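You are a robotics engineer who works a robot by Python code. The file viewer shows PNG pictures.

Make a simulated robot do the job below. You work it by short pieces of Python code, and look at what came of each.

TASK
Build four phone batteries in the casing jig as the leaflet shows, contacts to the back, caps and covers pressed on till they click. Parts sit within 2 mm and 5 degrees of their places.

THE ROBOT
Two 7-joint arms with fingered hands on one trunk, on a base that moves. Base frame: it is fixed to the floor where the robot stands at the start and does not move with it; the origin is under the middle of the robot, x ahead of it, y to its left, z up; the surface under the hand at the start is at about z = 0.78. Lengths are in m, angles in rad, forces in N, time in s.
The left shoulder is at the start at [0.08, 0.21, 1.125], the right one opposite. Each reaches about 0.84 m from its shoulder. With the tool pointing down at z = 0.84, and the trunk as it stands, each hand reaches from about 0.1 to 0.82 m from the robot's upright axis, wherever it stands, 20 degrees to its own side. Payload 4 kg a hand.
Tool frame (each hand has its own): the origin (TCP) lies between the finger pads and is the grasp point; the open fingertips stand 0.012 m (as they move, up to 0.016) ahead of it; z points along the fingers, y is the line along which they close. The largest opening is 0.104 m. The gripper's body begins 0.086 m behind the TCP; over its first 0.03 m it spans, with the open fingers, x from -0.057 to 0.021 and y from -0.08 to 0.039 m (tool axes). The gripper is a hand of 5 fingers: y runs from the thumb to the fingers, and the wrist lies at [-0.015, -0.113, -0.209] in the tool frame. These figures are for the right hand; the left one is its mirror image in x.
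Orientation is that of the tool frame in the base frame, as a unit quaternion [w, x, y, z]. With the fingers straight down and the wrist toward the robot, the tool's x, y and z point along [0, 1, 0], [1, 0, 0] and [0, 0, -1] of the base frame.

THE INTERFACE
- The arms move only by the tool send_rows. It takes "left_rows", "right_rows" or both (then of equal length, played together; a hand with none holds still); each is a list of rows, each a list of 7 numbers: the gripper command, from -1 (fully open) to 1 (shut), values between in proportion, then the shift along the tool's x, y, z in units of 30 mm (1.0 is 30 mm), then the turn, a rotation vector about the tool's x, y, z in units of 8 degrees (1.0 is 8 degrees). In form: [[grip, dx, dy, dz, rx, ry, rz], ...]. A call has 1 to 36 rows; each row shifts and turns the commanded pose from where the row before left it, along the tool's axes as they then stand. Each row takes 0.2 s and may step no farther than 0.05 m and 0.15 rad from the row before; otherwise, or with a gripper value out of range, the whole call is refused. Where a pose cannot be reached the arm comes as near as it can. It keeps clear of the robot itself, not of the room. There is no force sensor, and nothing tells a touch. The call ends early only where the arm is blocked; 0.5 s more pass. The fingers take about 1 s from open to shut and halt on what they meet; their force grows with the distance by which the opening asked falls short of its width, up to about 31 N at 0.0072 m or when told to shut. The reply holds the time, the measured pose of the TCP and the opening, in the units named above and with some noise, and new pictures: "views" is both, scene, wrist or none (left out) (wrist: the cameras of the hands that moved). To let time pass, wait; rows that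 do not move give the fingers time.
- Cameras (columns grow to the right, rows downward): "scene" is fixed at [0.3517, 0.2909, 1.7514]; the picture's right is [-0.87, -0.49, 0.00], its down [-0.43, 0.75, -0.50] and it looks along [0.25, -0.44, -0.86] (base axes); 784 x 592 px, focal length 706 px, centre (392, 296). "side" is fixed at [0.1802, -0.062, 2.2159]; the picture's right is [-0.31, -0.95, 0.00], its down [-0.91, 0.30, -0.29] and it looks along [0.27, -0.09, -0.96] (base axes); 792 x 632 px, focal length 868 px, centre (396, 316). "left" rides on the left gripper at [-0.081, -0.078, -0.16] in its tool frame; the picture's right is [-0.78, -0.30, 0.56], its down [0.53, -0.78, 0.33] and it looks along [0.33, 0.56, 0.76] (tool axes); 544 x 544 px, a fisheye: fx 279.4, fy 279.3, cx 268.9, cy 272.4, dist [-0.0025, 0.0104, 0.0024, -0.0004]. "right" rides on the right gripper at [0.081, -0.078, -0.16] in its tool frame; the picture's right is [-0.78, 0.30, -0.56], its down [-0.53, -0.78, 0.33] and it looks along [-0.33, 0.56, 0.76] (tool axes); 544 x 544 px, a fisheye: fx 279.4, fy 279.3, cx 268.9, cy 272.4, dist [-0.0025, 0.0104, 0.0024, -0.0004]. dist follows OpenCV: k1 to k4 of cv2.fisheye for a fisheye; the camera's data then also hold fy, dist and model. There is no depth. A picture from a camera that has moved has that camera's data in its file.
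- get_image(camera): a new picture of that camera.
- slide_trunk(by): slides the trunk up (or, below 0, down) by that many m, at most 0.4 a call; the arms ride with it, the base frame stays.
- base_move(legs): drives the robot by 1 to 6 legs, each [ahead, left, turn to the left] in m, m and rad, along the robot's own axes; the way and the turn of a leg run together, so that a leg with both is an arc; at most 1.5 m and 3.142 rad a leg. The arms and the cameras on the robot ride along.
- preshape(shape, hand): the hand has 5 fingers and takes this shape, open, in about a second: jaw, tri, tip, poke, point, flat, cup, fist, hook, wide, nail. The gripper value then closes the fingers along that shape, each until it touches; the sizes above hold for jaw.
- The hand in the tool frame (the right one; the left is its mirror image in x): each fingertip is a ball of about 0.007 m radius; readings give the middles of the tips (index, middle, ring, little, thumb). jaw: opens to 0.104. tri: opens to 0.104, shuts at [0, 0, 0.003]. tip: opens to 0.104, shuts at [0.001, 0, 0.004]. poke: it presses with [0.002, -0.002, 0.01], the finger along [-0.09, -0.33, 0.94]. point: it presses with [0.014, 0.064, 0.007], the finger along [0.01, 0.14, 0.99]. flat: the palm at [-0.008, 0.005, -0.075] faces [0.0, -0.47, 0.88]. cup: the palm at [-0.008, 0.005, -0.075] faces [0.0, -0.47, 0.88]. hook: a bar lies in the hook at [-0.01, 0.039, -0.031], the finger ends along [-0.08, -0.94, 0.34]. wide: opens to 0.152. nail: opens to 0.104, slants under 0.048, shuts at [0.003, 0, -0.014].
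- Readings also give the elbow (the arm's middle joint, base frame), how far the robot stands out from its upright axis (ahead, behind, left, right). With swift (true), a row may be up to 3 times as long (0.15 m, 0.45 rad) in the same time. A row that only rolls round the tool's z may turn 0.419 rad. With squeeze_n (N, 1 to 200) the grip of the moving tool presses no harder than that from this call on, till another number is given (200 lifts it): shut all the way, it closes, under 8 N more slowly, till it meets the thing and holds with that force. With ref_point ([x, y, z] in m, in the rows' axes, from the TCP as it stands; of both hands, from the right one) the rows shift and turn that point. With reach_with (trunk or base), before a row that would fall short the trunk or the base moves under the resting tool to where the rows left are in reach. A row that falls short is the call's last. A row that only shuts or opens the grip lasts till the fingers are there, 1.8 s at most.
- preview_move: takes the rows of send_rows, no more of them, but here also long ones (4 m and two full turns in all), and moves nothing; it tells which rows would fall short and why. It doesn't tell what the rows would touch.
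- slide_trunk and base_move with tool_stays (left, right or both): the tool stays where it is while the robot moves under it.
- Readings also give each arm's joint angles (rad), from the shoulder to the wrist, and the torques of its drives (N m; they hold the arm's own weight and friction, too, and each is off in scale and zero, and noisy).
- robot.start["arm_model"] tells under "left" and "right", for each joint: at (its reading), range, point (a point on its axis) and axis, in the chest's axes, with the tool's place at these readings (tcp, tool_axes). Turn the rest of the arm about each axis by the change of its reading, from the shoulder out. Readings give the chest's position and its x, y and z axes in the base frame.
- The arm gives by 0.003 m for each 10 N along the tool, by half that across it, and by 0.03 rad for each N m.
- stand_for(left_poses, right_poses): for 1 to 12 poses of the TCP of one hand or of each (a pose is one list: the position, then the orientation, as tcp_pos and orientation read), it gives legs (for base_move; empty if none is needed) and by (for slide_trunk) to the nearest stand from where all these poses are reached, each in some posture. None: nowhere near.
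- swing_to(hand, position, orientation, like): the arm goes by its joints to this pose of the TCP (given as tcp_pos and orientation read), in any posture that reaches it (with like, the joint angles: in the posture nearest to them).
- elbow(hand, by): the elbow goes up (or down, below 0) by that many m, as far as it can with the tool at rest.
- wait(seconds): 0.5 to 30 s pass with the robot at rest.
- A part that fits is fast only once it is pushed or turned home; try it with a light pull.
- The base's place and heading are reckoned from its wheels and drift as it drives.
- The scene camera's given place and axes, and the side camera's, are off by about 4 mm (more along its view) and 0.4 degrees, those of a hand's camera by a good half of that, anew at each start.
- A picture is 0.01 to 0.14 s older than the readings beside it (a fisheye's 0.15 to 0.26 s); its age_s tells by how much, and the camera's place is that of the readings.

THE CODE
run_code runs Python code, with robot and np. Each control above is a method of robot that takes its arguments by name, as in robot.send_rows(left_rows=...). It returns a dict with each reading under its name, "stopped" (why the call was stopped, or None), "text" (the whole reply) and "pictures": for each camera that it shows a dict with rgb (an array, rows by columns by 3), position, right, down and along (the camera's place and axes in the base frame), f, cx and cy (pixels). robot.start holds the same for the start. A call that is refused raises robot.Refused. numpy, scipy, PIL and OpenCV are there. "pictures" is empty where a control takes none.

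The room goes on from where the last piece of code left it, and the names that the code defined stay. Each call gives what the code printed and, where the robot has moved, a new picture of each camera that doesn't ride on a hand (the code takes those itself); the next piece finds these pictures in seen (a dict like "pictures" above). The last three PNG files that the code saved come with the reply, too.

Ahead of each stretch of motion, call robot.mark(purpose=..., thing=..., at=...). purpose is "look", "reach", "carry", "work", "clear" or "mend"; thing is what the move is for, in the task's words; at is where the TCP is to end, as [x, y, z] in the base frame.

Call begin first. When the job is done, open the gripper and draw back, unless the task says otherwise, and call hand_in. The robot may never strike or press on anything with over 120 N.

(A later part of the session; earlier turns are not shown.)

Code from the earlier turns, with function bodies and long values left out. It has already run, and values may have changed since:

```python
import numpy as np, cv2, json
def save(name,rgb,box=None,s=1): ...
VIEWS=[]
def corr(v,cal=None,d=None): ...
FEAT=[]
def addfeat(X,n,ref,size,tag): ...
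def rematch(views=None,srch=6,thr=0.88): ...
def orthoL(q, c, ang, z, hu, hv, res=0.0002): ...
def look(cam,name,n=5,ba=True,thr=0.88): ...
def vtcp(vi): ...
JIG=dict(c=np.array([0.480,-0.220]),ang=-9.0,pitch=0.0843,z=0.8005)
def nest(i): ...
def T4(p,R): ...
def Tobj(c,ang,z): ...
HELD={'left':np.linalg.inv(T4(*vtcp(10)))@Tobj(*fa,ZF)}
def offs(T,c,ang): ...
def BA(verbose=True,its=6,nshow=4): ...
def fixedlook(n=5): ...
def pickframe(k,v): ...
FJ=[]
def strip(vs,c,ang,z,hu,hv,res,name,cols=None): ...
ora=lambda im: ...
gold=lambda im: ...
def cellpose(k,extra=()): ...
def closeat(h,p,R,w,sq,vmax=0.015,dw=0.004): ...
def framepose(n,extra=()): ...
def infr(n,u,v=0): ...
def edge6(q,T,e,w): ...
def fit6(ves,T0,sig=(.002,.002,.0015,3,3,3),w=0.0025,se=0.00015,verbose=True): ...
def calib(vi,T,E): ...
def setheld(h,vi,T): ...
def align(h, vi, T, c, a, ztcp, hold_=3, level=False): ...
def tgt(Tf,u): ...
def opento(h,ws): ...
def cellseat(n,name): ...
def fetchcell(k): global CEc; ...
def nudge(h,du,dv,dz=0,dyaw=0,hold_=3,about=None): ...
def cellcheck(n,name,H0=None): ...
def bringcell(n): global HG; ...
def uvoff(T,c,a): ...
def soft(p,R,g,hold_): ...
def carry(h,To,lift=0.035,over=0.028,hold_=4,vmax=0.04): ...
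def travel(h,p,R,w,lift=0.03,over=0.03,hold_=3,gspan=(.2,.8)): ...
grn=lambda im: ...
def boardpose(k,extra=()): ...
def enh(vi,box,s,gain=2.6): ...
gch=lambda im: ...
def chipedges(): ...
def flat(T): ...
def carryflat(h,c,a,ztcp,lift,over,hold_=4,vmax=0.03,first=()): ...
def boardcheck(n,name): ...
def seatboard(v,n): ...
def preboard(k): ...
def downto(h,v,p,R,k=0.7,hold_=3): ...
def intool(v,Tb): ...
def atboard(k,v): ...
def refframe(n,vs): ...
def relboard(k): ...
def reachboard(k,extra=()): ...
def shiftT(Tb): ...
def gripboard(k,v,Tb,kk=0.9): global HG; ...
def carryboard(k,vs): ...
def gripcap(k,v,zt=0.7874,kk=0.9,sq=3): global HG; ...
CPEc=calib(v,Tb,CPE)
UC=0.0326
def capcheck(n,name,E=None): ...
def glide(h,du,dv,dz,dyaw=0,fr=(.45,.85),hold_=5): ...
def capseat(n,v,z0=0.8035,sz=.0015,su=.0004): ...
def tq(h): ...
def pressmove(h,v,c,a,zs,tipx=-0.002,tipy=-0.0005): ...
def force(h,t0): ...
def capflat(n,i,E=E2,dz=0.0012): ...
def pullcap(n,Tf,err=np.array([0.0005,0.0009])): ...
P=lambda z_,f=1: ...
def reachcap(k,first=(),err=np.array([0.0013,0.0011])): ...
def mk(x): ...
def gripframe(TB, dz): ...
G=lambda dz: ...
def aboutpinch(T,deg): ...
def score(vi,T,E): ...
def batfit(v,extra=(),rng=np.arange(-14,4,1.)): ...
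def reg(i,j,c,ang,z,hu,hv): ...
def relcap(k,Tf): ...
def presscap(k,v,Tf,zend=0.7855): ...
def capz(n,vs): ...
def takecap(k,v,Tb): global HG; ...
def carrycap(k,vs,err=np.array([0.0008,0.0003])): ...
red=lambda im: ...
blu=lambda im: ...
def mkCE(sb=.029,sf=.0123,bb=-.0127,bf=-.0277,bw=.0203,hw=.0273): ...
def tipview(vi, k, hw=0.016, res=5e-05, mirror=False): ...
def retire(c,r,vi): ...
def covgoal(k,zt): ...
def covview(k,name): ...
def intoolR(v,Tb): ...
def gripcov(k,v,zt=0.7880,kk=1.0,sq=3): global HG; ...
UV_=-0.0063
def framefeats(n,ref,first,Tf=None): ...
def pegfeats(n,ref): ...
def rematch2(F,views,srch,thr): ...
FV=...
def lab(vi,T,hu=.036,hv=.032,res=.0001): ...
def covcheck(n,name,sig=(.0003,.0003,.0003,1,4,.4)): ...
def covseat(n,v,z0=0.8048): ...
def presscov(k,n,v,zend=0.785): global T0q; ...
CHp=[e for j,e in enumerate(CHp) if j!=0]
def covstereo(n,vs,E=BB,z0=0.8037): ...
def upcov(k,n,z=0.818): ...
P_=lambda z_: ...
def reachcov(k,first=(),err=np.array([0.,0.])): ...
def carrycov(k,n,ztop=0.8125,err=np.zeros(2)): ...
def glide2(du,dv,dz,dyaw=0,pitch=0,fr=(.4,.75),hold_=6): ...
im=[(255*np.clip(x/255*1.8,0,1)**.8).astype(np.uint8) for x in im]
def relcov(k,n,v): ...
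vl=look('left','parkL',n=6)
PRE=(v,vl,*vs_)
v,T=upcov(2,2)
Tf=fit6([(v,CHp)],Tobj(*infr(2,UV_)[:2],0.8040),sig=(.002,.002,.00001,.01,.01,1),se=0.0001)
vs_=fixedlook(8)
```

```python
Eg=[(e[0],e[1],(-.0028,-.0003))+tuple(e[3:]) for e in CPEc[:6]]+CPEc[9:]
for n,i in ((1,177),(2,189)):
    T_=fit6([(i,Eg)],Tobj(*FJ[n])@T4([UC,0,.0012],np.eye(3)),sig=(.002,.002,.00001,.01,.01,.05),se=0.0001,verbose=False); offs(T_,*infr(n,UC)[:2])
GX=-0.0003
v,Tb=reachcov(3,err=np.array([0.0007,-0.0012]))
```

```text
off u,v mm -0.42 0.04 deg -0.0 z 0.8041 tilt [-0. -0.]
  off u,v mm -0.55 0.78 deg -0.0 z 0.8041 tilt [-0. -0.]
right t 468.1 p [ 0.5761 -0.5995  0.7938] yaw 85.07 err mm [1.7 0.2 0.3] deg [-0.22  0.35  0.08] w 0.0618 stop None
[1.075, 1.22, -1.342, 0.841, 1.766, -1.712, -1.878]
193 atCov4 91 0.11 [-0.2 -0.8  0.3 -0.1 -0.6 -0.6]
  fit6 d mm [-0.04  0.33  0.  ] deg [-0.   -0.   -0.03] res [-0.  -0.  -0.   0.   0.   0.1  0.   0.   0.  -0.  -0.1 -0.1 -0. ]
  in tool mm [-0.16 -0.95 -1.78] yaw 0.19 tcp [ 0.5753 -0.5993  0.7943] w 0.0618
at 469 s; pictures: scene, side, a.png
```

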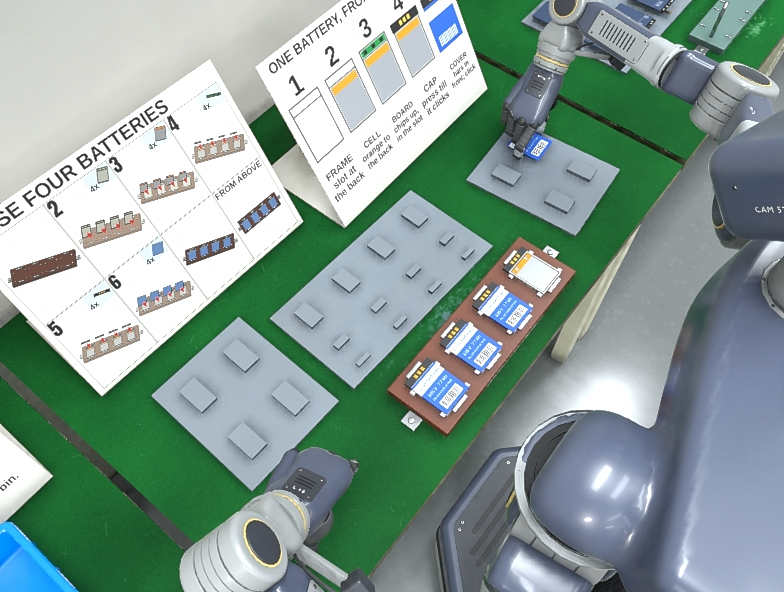

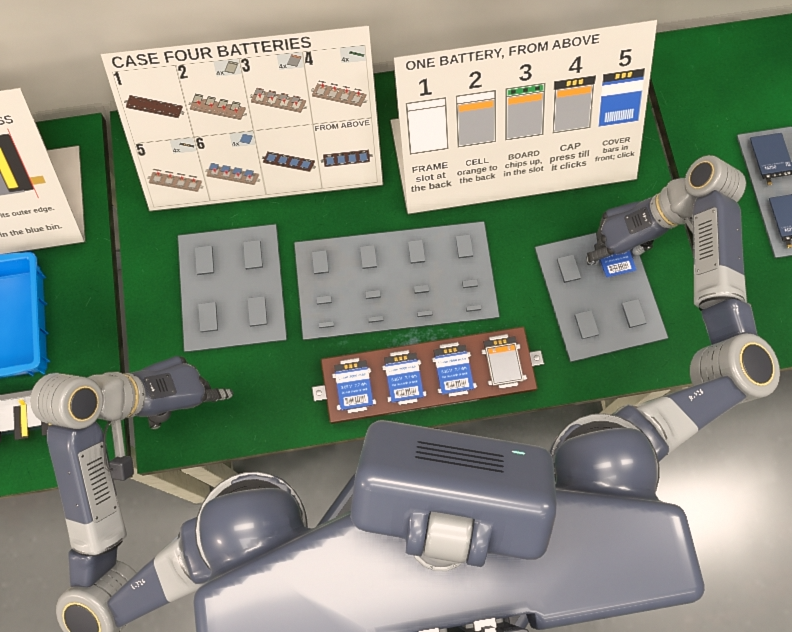

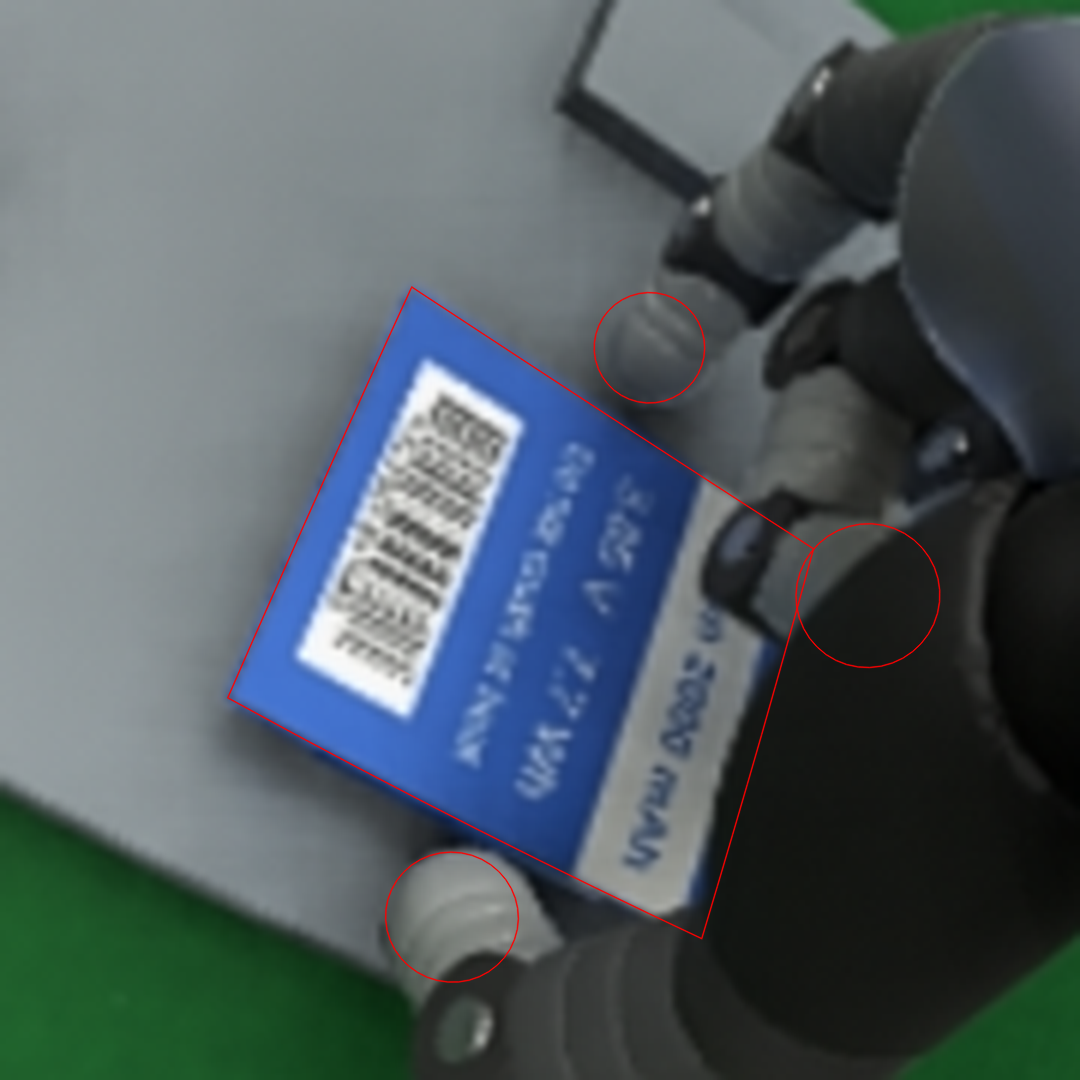

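```python
GX=0.0002; GY=0.0
v,T=gripcov(3,v,zt=0.7891,kk=0.9)
```

```text
retired 9
d [ 0.3 -0.9 -5.2] [ 0.57466047 -0.60053761  0.7883    ]
right t 473.2 p [ 0.5751 -0.5995  0.7884] yaw 85.00 err mm [0.5 1.  0.1] deg [-0.15  0.33  0.01] w 0.0566 stop None
194 gripCov4 81 0.11 [-0.5 -1.8 -0.8  0.5 -0.9  0. ]
  fit6 d mm [-0.53  1.02  0.8 ] deg [ 0.11 -0.37 -0.61] res [-0.  -0.   0.   0.1  0.1  0.   0.   0.   0.  -0.  -0.1 -0.1 -0. ]
  in tool mm [ 0.01 -0.42 -8.13] yaw -0.42 tcp [ 0.575  -0.5988  0.7888] w 0.0566
[-0.0001, 0.0326, -0.0068] [-0.0002, -0.0336, -0.0085]
at 474 s; pictures: scene, side, a.png
```

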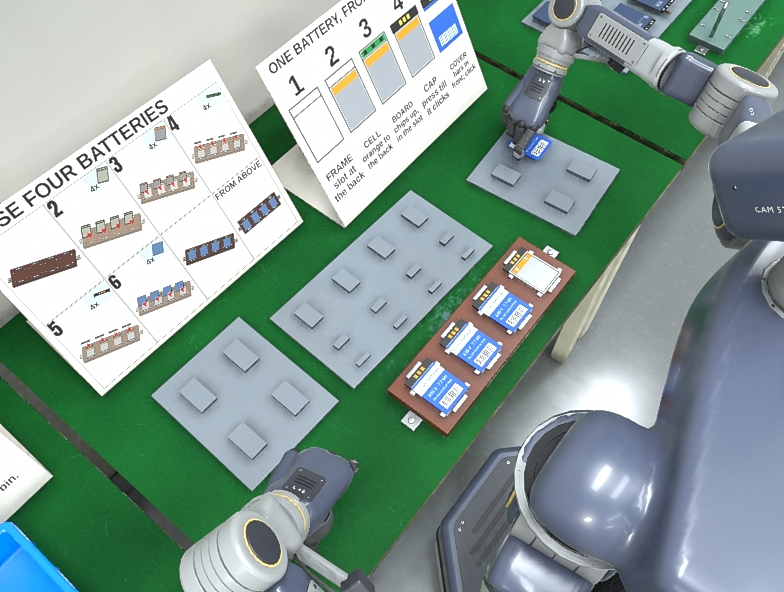

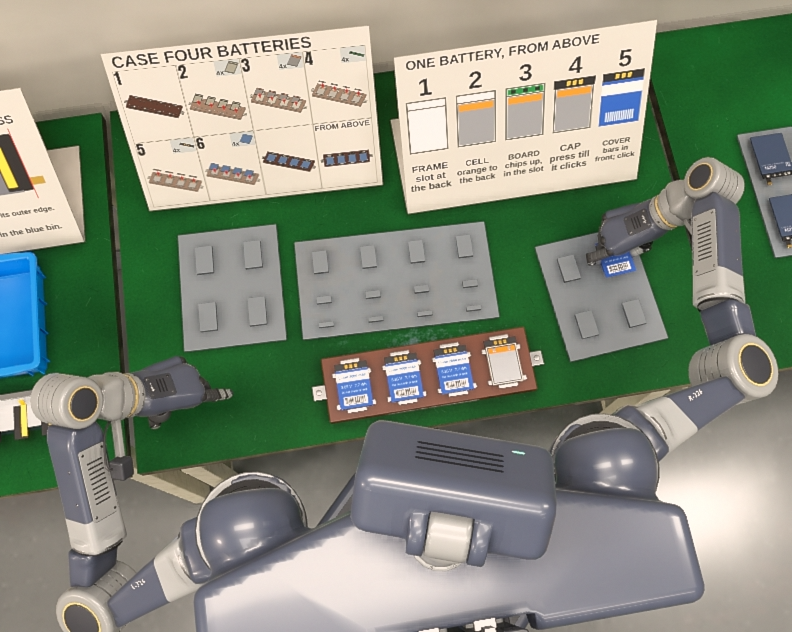

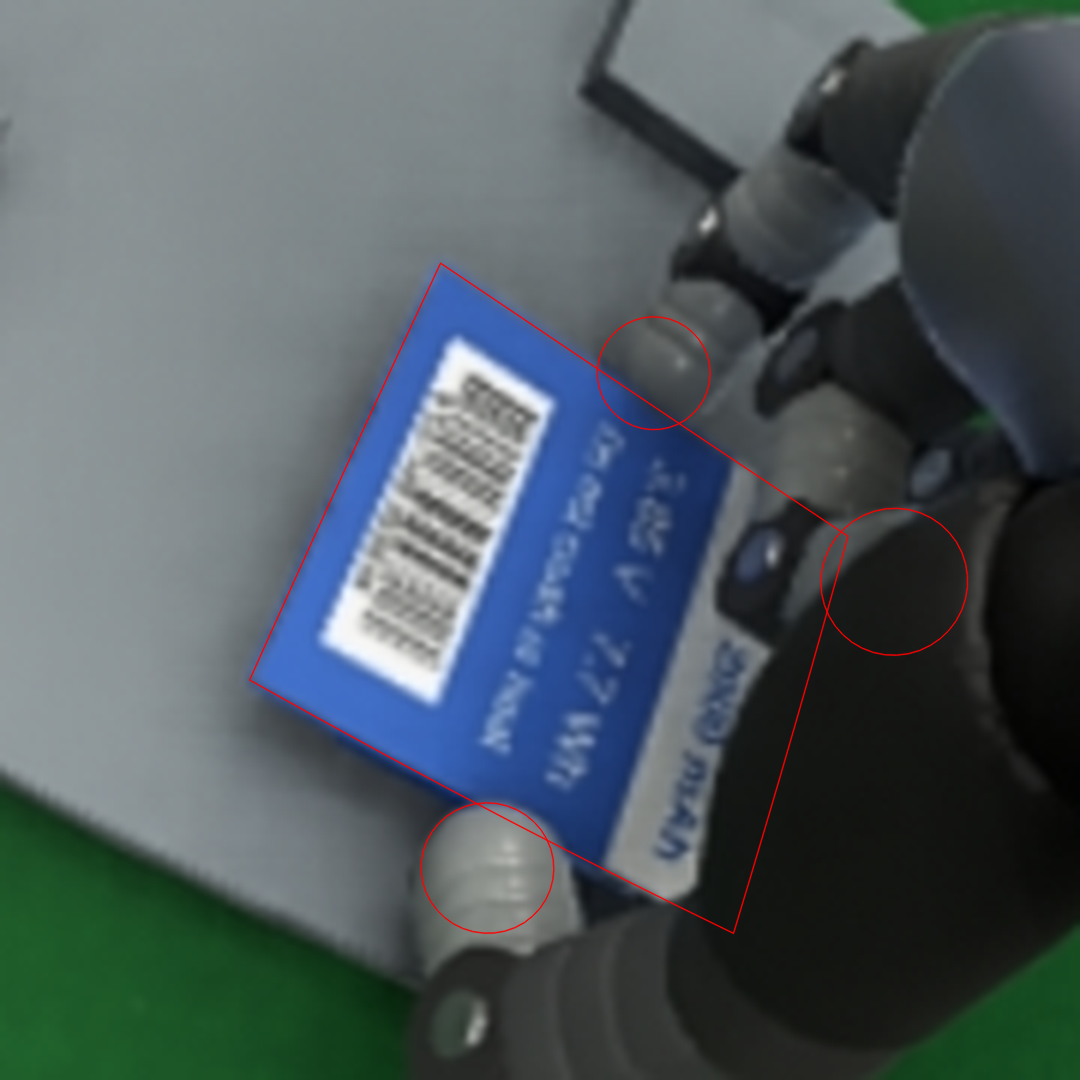

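```python
for f in FEAT:
    if f['tag']=='fr3': f['last']=len(VIEWS)-1
Tc3=Tobj(*infr(2,UV_+.0001,.0007)[:2],0.8038)
for u,v_ in [(-.0125,.02),(-.0125,-.02),(-.027,.02),(-.027,-.02)]:
    addfeat((Tc3@np.r_[u,v_,0,1])[:3],[0,0,1],189,.004,'lab2'); FEAT[-1]['first']=189
rematch2(FEAT[-4:],range(189,len(VIEWS)),5,0.85)
YE=0.3
if carrycov(3,3,ztop=0.811,err=np.array([-0.0014,0.0002])):
    v,T=covcheck(3,'hovN4',sig=(.0012,.0012,.0015,2,6,.6)); HG=HELD['right']=np.linalg.inv(T4(*vtcp(v)))@T
    q=corr(v); print([float(round(edge6(q,Tobj(*FJ[3]),e,.0012)[0]*1e3,2)) for e in FV[:5]])
```

```text
right t 475.4 p [ 0.5767 -0.5995  0.8017] yaw 85.05 err mm [ 2.   1.  -0.6] deg [-0.23  0.26  0.06] w 0.0562 stop None
right t 479.6 p [ 0.4557 -0.3468  0.8044] yaw 81.28 err mm [-0.4 -0.1  1.5] deg [-0.15  0.11  0.35] w 0.0557 stop None
195 hovN4 62 0.1 [-0.6 -1.1 -0.1 -0.5 -0.1  0.5]
  fit6 d mm [-0.44 -0.31  0.86] deg [-0.35  0.51  0.33] res [-0.  -0.   0.   0.   0.1  0.   0.  -0.  -0.  -0.1 -0.1]
  in tool mm [ 0.46 -0.73 -8.98] yaw -0.08 tcp [ 0.4553 -0.3467  0.8036] w 0.0557
  off u,v mm 0.15 -0.39 deg 0.39 z 0.8126 tilt [-0.06  0.21]
  cmd [ 0.4561 -0.3467  0.8029]
  rim [0.3, 0.1, 0.0]
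[0.3, 0.1, 0.0, 1.1, 1.15]
at 480 s; pictures: scene, side, a.png, b.png
```

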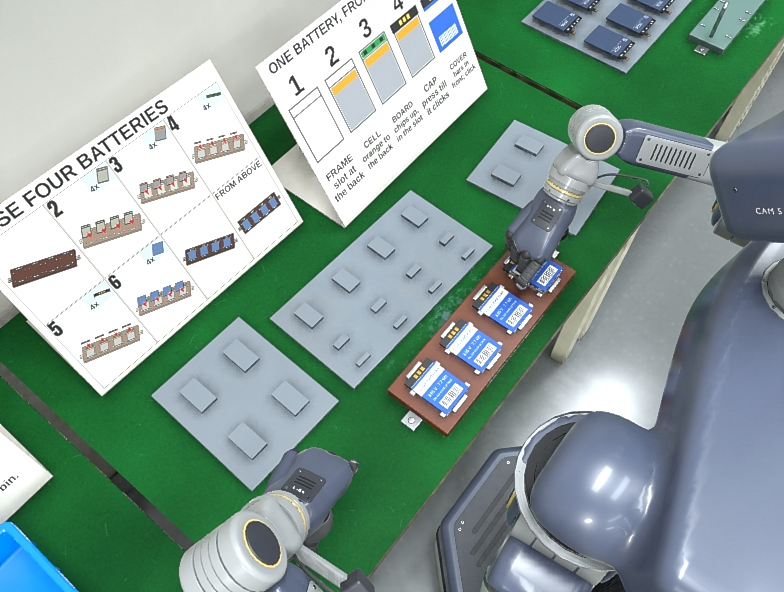

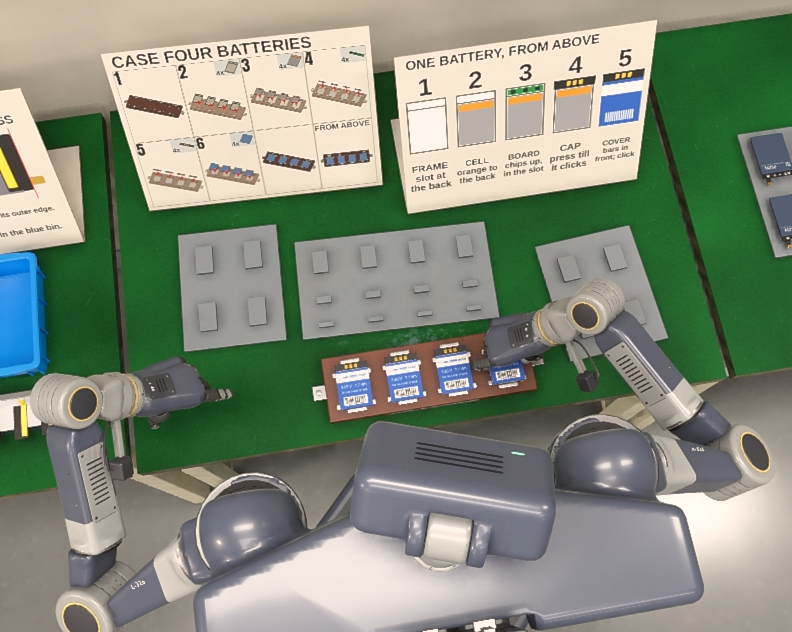

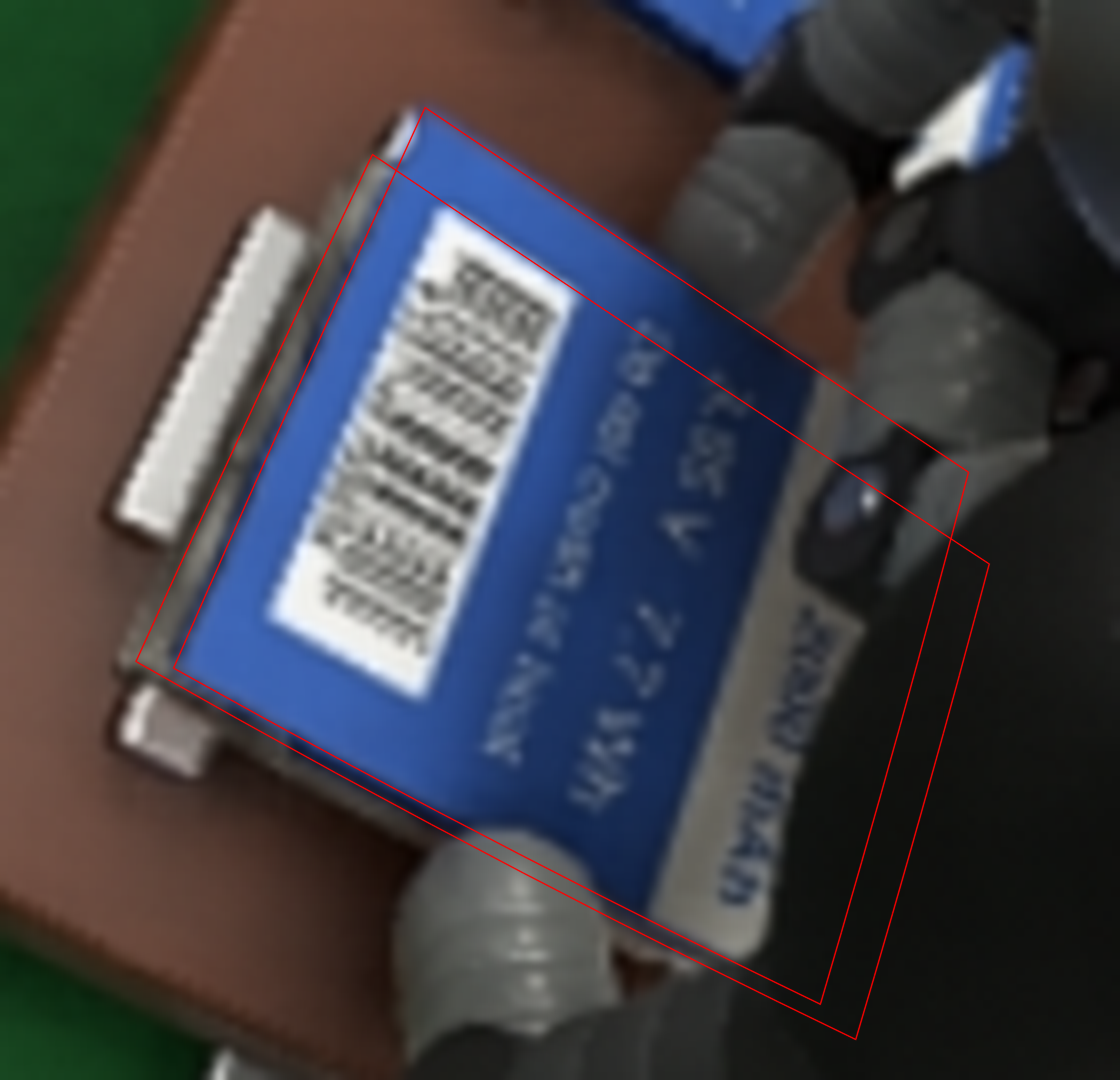

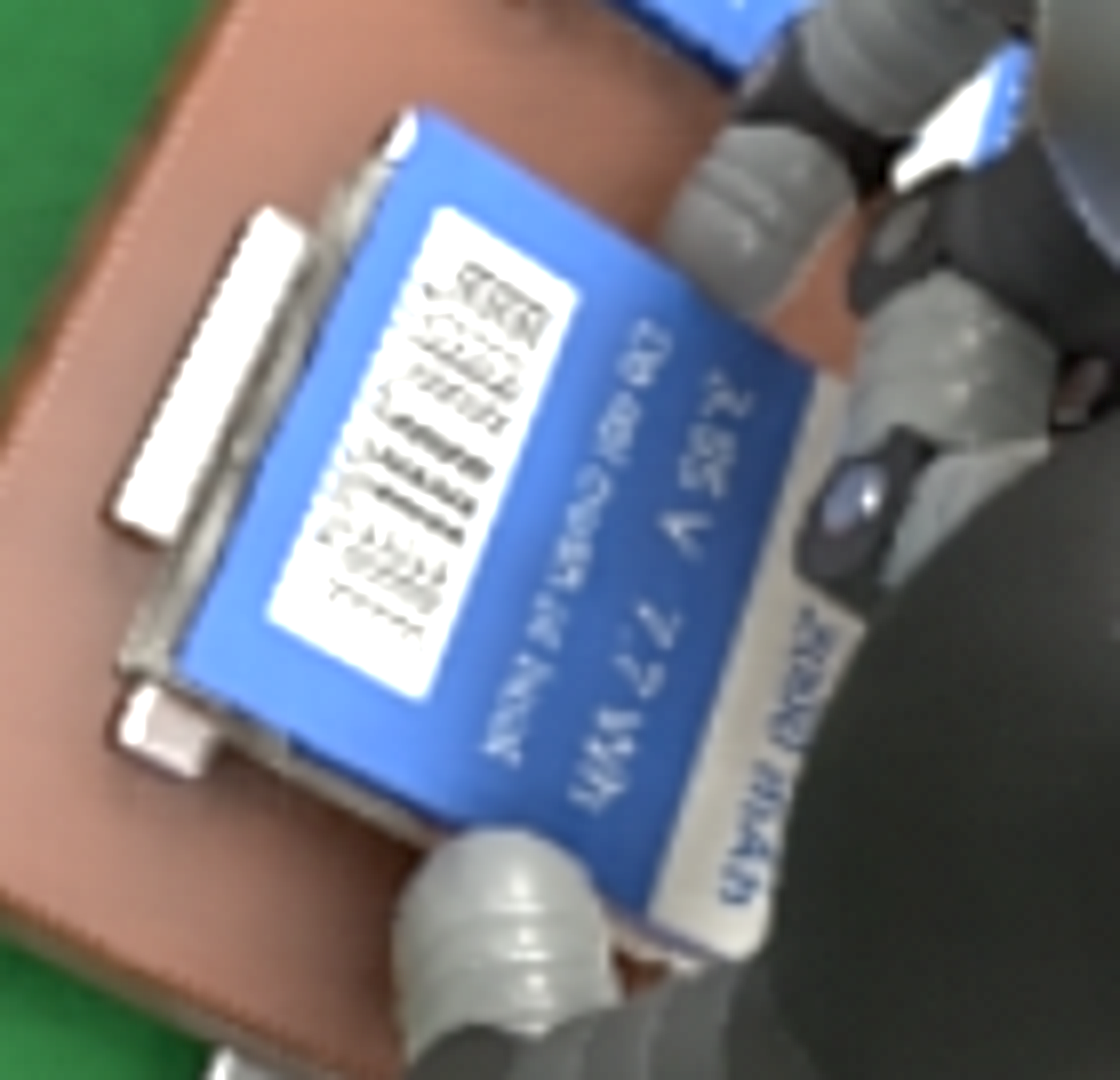

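```python
glide2(0.0,0.0004,-0.0043,-0.3,0,fr=(.4,.73),hold_=6)
v,T=covcheck(3,'lowN4',sig=(.0005,.0005,.0005,2,4,.5)); HG=HELD['right']=np.linalg.inv(T4(*vtcp(v)))@T
```

```text
right t 484.1 p [ 0.4549 -0.347   0.7984] yaw 80.86 err mm [-1.3 -0.7 -0.2] deg [-0.08  0.21  0.23] w 0.0548 stop None
196 lowN4 61 0.1 [-2.1 -0.7  0.7 -0.1  0.1  0.1]
  fit6 d mm [0.24 0.68 0.65] deg [-0.19 -0.14 -0.05] res [ 0.  -0.   0.   0.   0.1  0.   0.   0.   0.  -0.  -0.1]
  in tool mm [ 0.22 -0.05 -9.63] yaw -0.13 tcp [ 0.4549 -0.3475  0.798 ] w 0.0548
  off u,v mm 0.15 -0.53 deg -0.17 z 0.8077 tilt [-0.08  0.4 ]
  cmd [ 0.4562 -0.3463  0.7986]
  rim [-0.25, -0.3, -0.35]
at 485 s; pictures: scene, side, a.png, b.png
```

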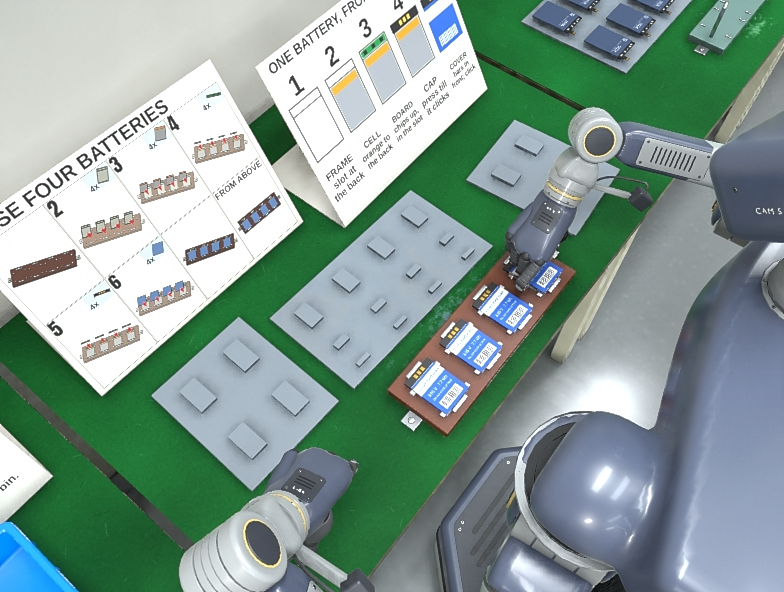

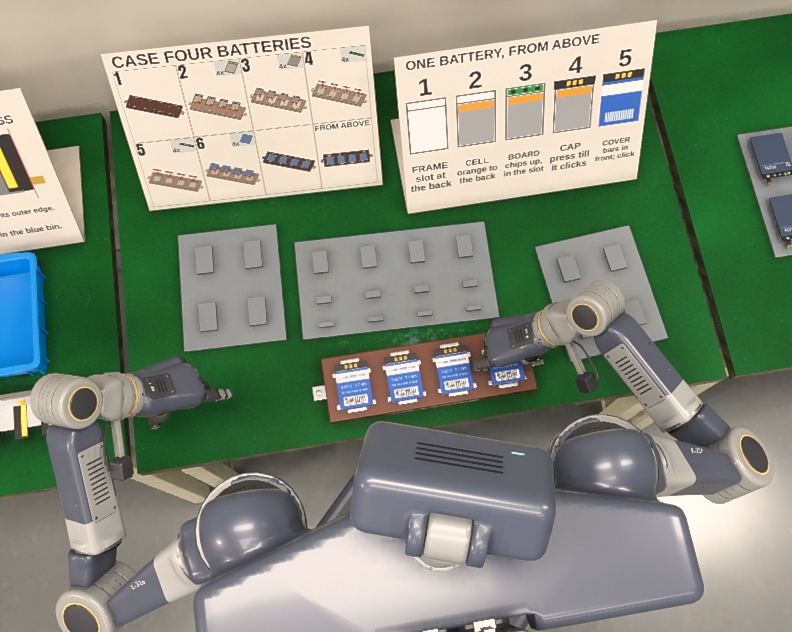

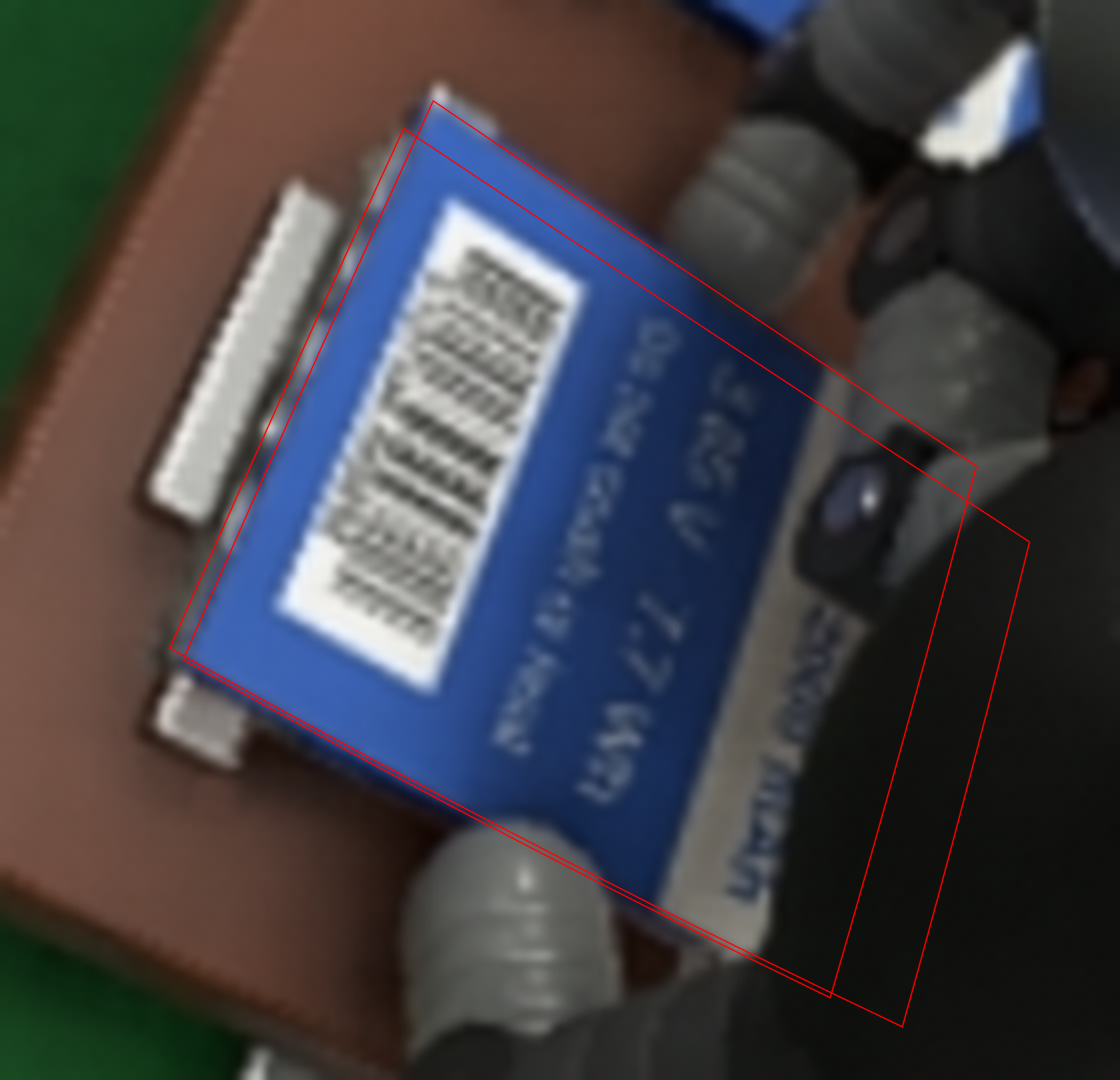

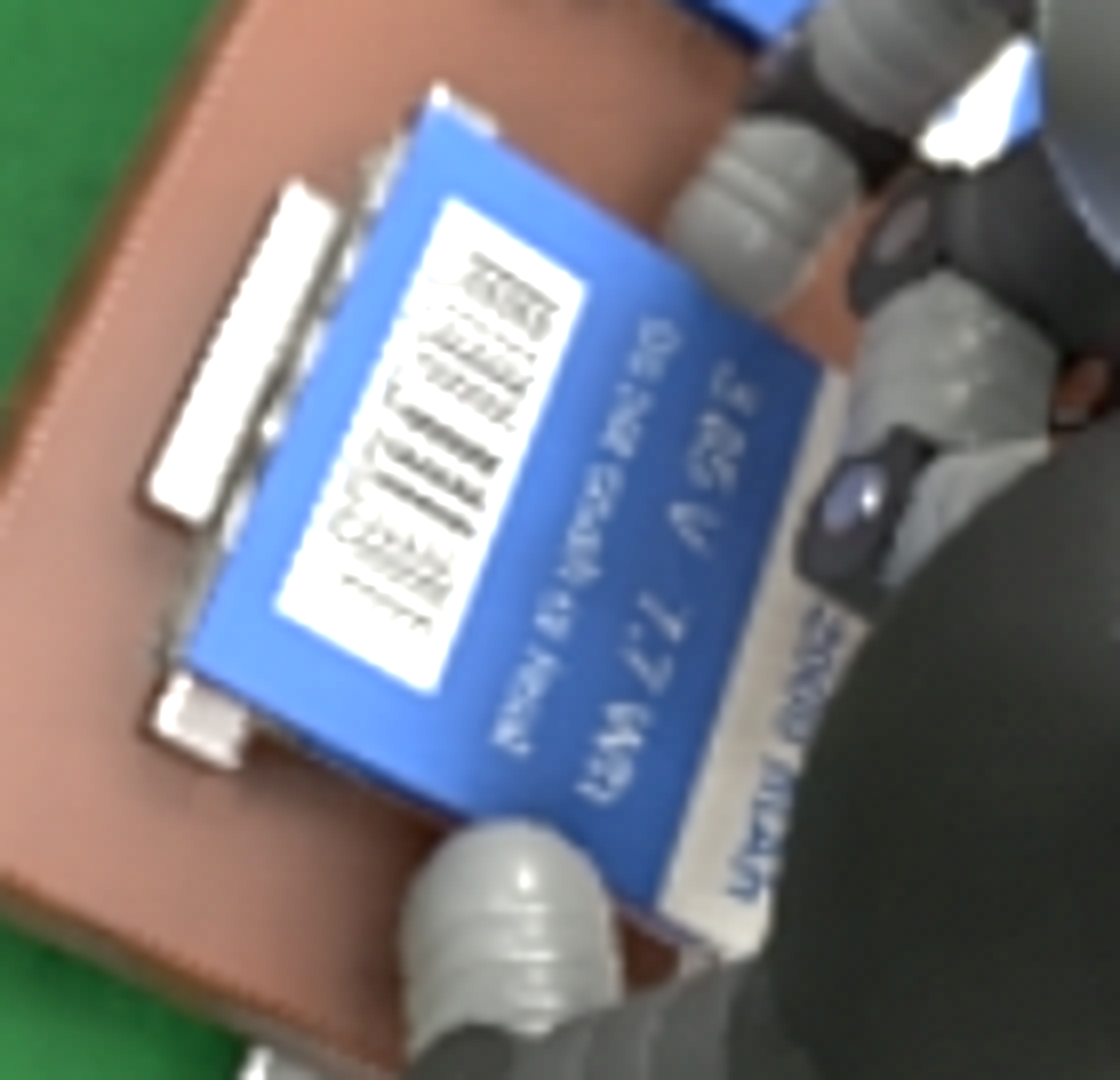

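```python
glide2(-0.0001,0.0003,-0.0032,0,0,fr=(.36,.68),hold_=5)
v,T=covcheck(3,'inN4',sig=(.0005,.0005,.0006,2,4,.5))
```

```text
right t 488.2 p [ 0.4559 -0.3453  0.7959] yaw 80.84 err mm [-0.2  0.7  0.5] deg [0.03 0.27 0.21] w 0.055 stop None
197 inN4 60 0.09 [-2.6  0.2 -0.5 -0.5 -0.7  0.1]
  fit6 d mm [-0.16 -0.26 -0.21] deg [ 0.38 -1.36  0.24] res [ 0. -0.  0. -0.  0.  0.  0. -0. -0. -0. -0.]
  in tool mm [ 0.37 -0.31 -9.42] yaw 0.11 tcp [ 0.4555 -0.3452  0.7958] w 0.055
  off u,v mm 0.21 1.52 deg 0.07 z 0.8052 tilt [-1.51  0.17]
  cmd [ 0.4561 -0.346   0.7954]
  rim [0.8, 0.75, -0.65]
at 489 s; pictures: scene, side, a.png, b.png
```

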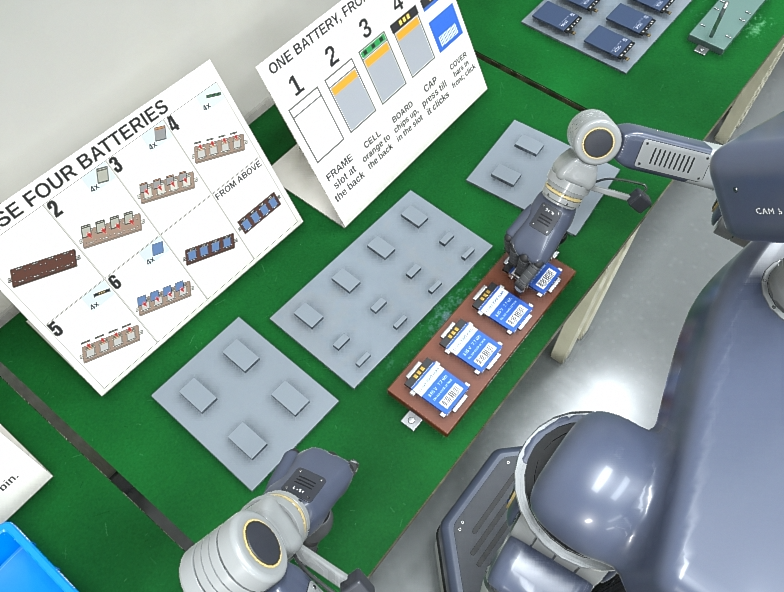

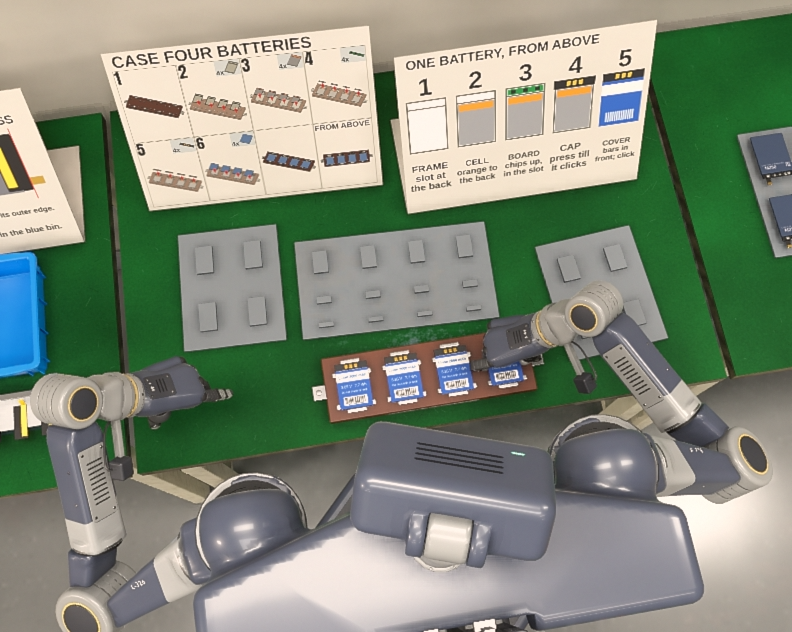

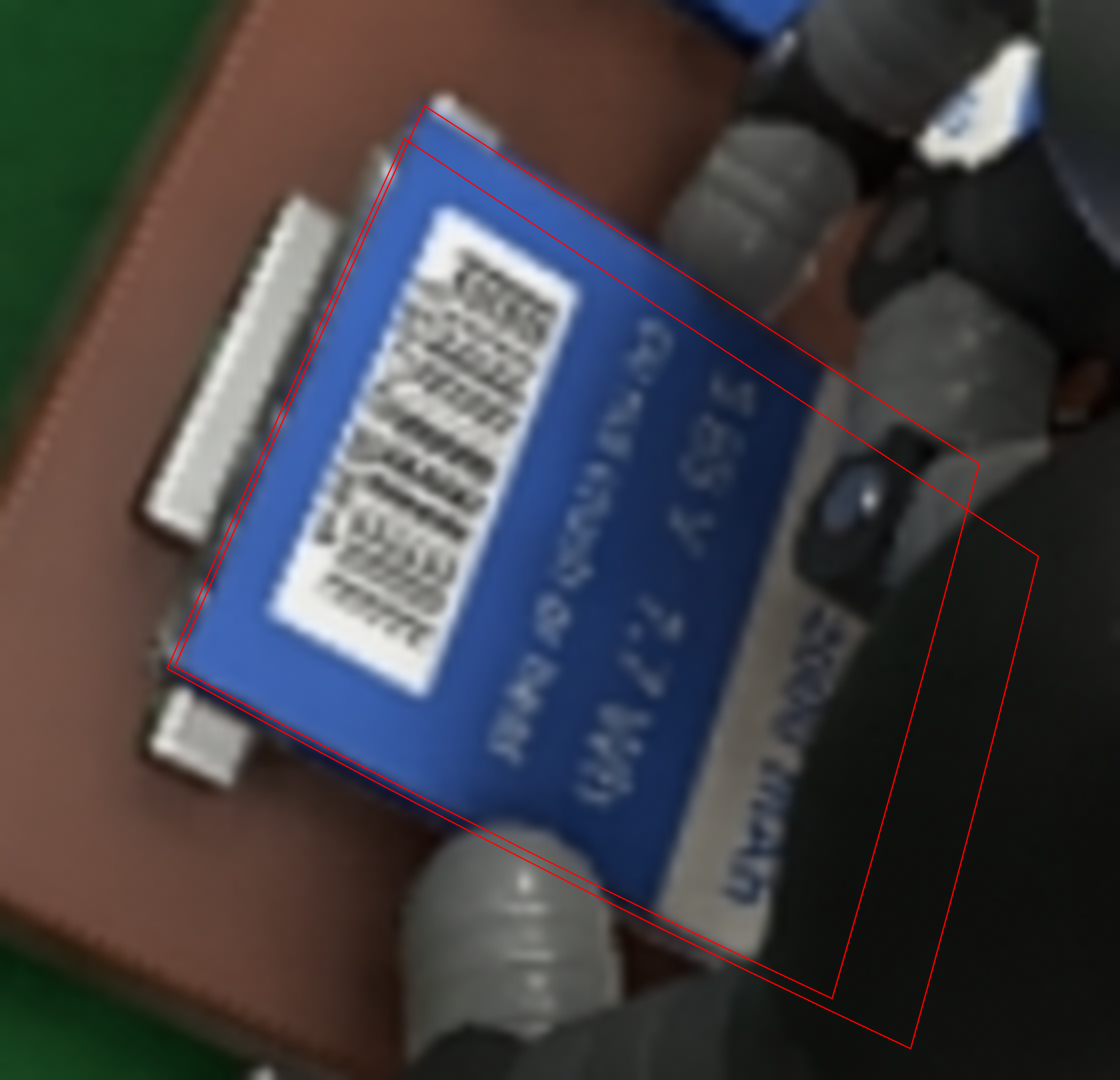

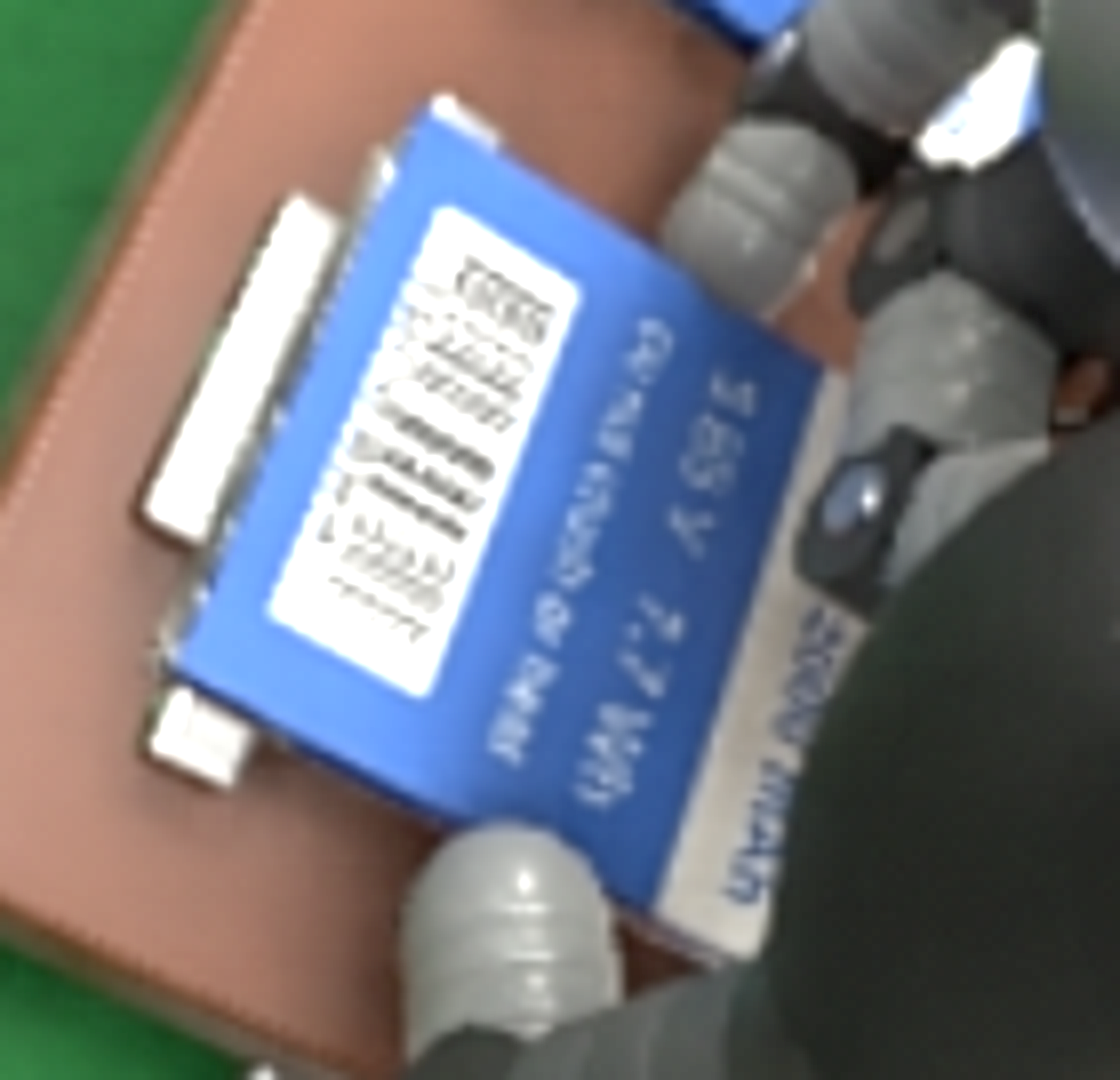

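```python
v,T,Tf=relcov(3,3,v)
vl=look('left','parkL',n=6); vs_=fixedlook(8); rematch(vs_,4,0.85); BA(0,its=3); PRE=(v,vl,*vs_); covstereo(3,PRE,z0=T[2,3]); offs(Tobj(*FJ[3]),nest(3),JIG['ang'])
```

```text
right t 492.5 p [ 0.4559 -0.3451  0.8035] yaw 81.26 err mm [-1.4  2.4  1. ] deg [-0.13  0.29  0.45] w 0.03 stop None
198 relCov4 63 0.1 [-0.9 -0.5 -0.9 -0.9  1.1 -0.6]
  fit6 d mm [-0.07  0.63  0.56] deg [-0.4   0.14  0.19] res [-0.   0.   0.   0.1  0.  -0.  -0.   0.  -0.1 -0.1 -0. ]
  off u,v mm -0.07 0.63 deg 0.19 z 0.8054 tilt [0.2  0.37]
  fit6 d mm [0.47 1.41 0.  ] deg [ 0.   -0.    0.31] res [ 0.2  0.2  0.  -0.   0.1 -0.1  0.1 -0.1 -0.2 -0.2  0.1]
  off u,v mm 0.47 1.41 deg 0.31 z 0.804 tilt [-0. -0.]
  tcp [ 0.4554 -0.3467  0.8031] cmd [ 0.4574 -0.3475  0.8025] w 0.03 [0.0024, 0.0218, -0.0139] [0.0016, -0.0223, -0.0145]
199 parkL 135 0.09 [ 0.3 -0.4  1.   0.2  0.8  0.5]
  fit6 d mm [-0.06  0.72 -0.02] deg [-0.   -0.    0.33] res [ 0.   0.1  0.  -0.  -0.1  0.1  1.  -0.4  0.6 -0.2  1.  -0.8  0.  -0.3 -0.  -0.5  0.4 -0.1  0.1 -0.3  0.1 -0.2 -0.  -0.1]
  off u,v mm -0.06 0.72 deg 0.33 z 0.8053 tilt [0. 0.]
  off u,v mm 0.76 -0.31 deg -0.04 z 0.8029 tilt [0. 0.]
at 499 s; pictures: scene, side, a.png, b.png
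```

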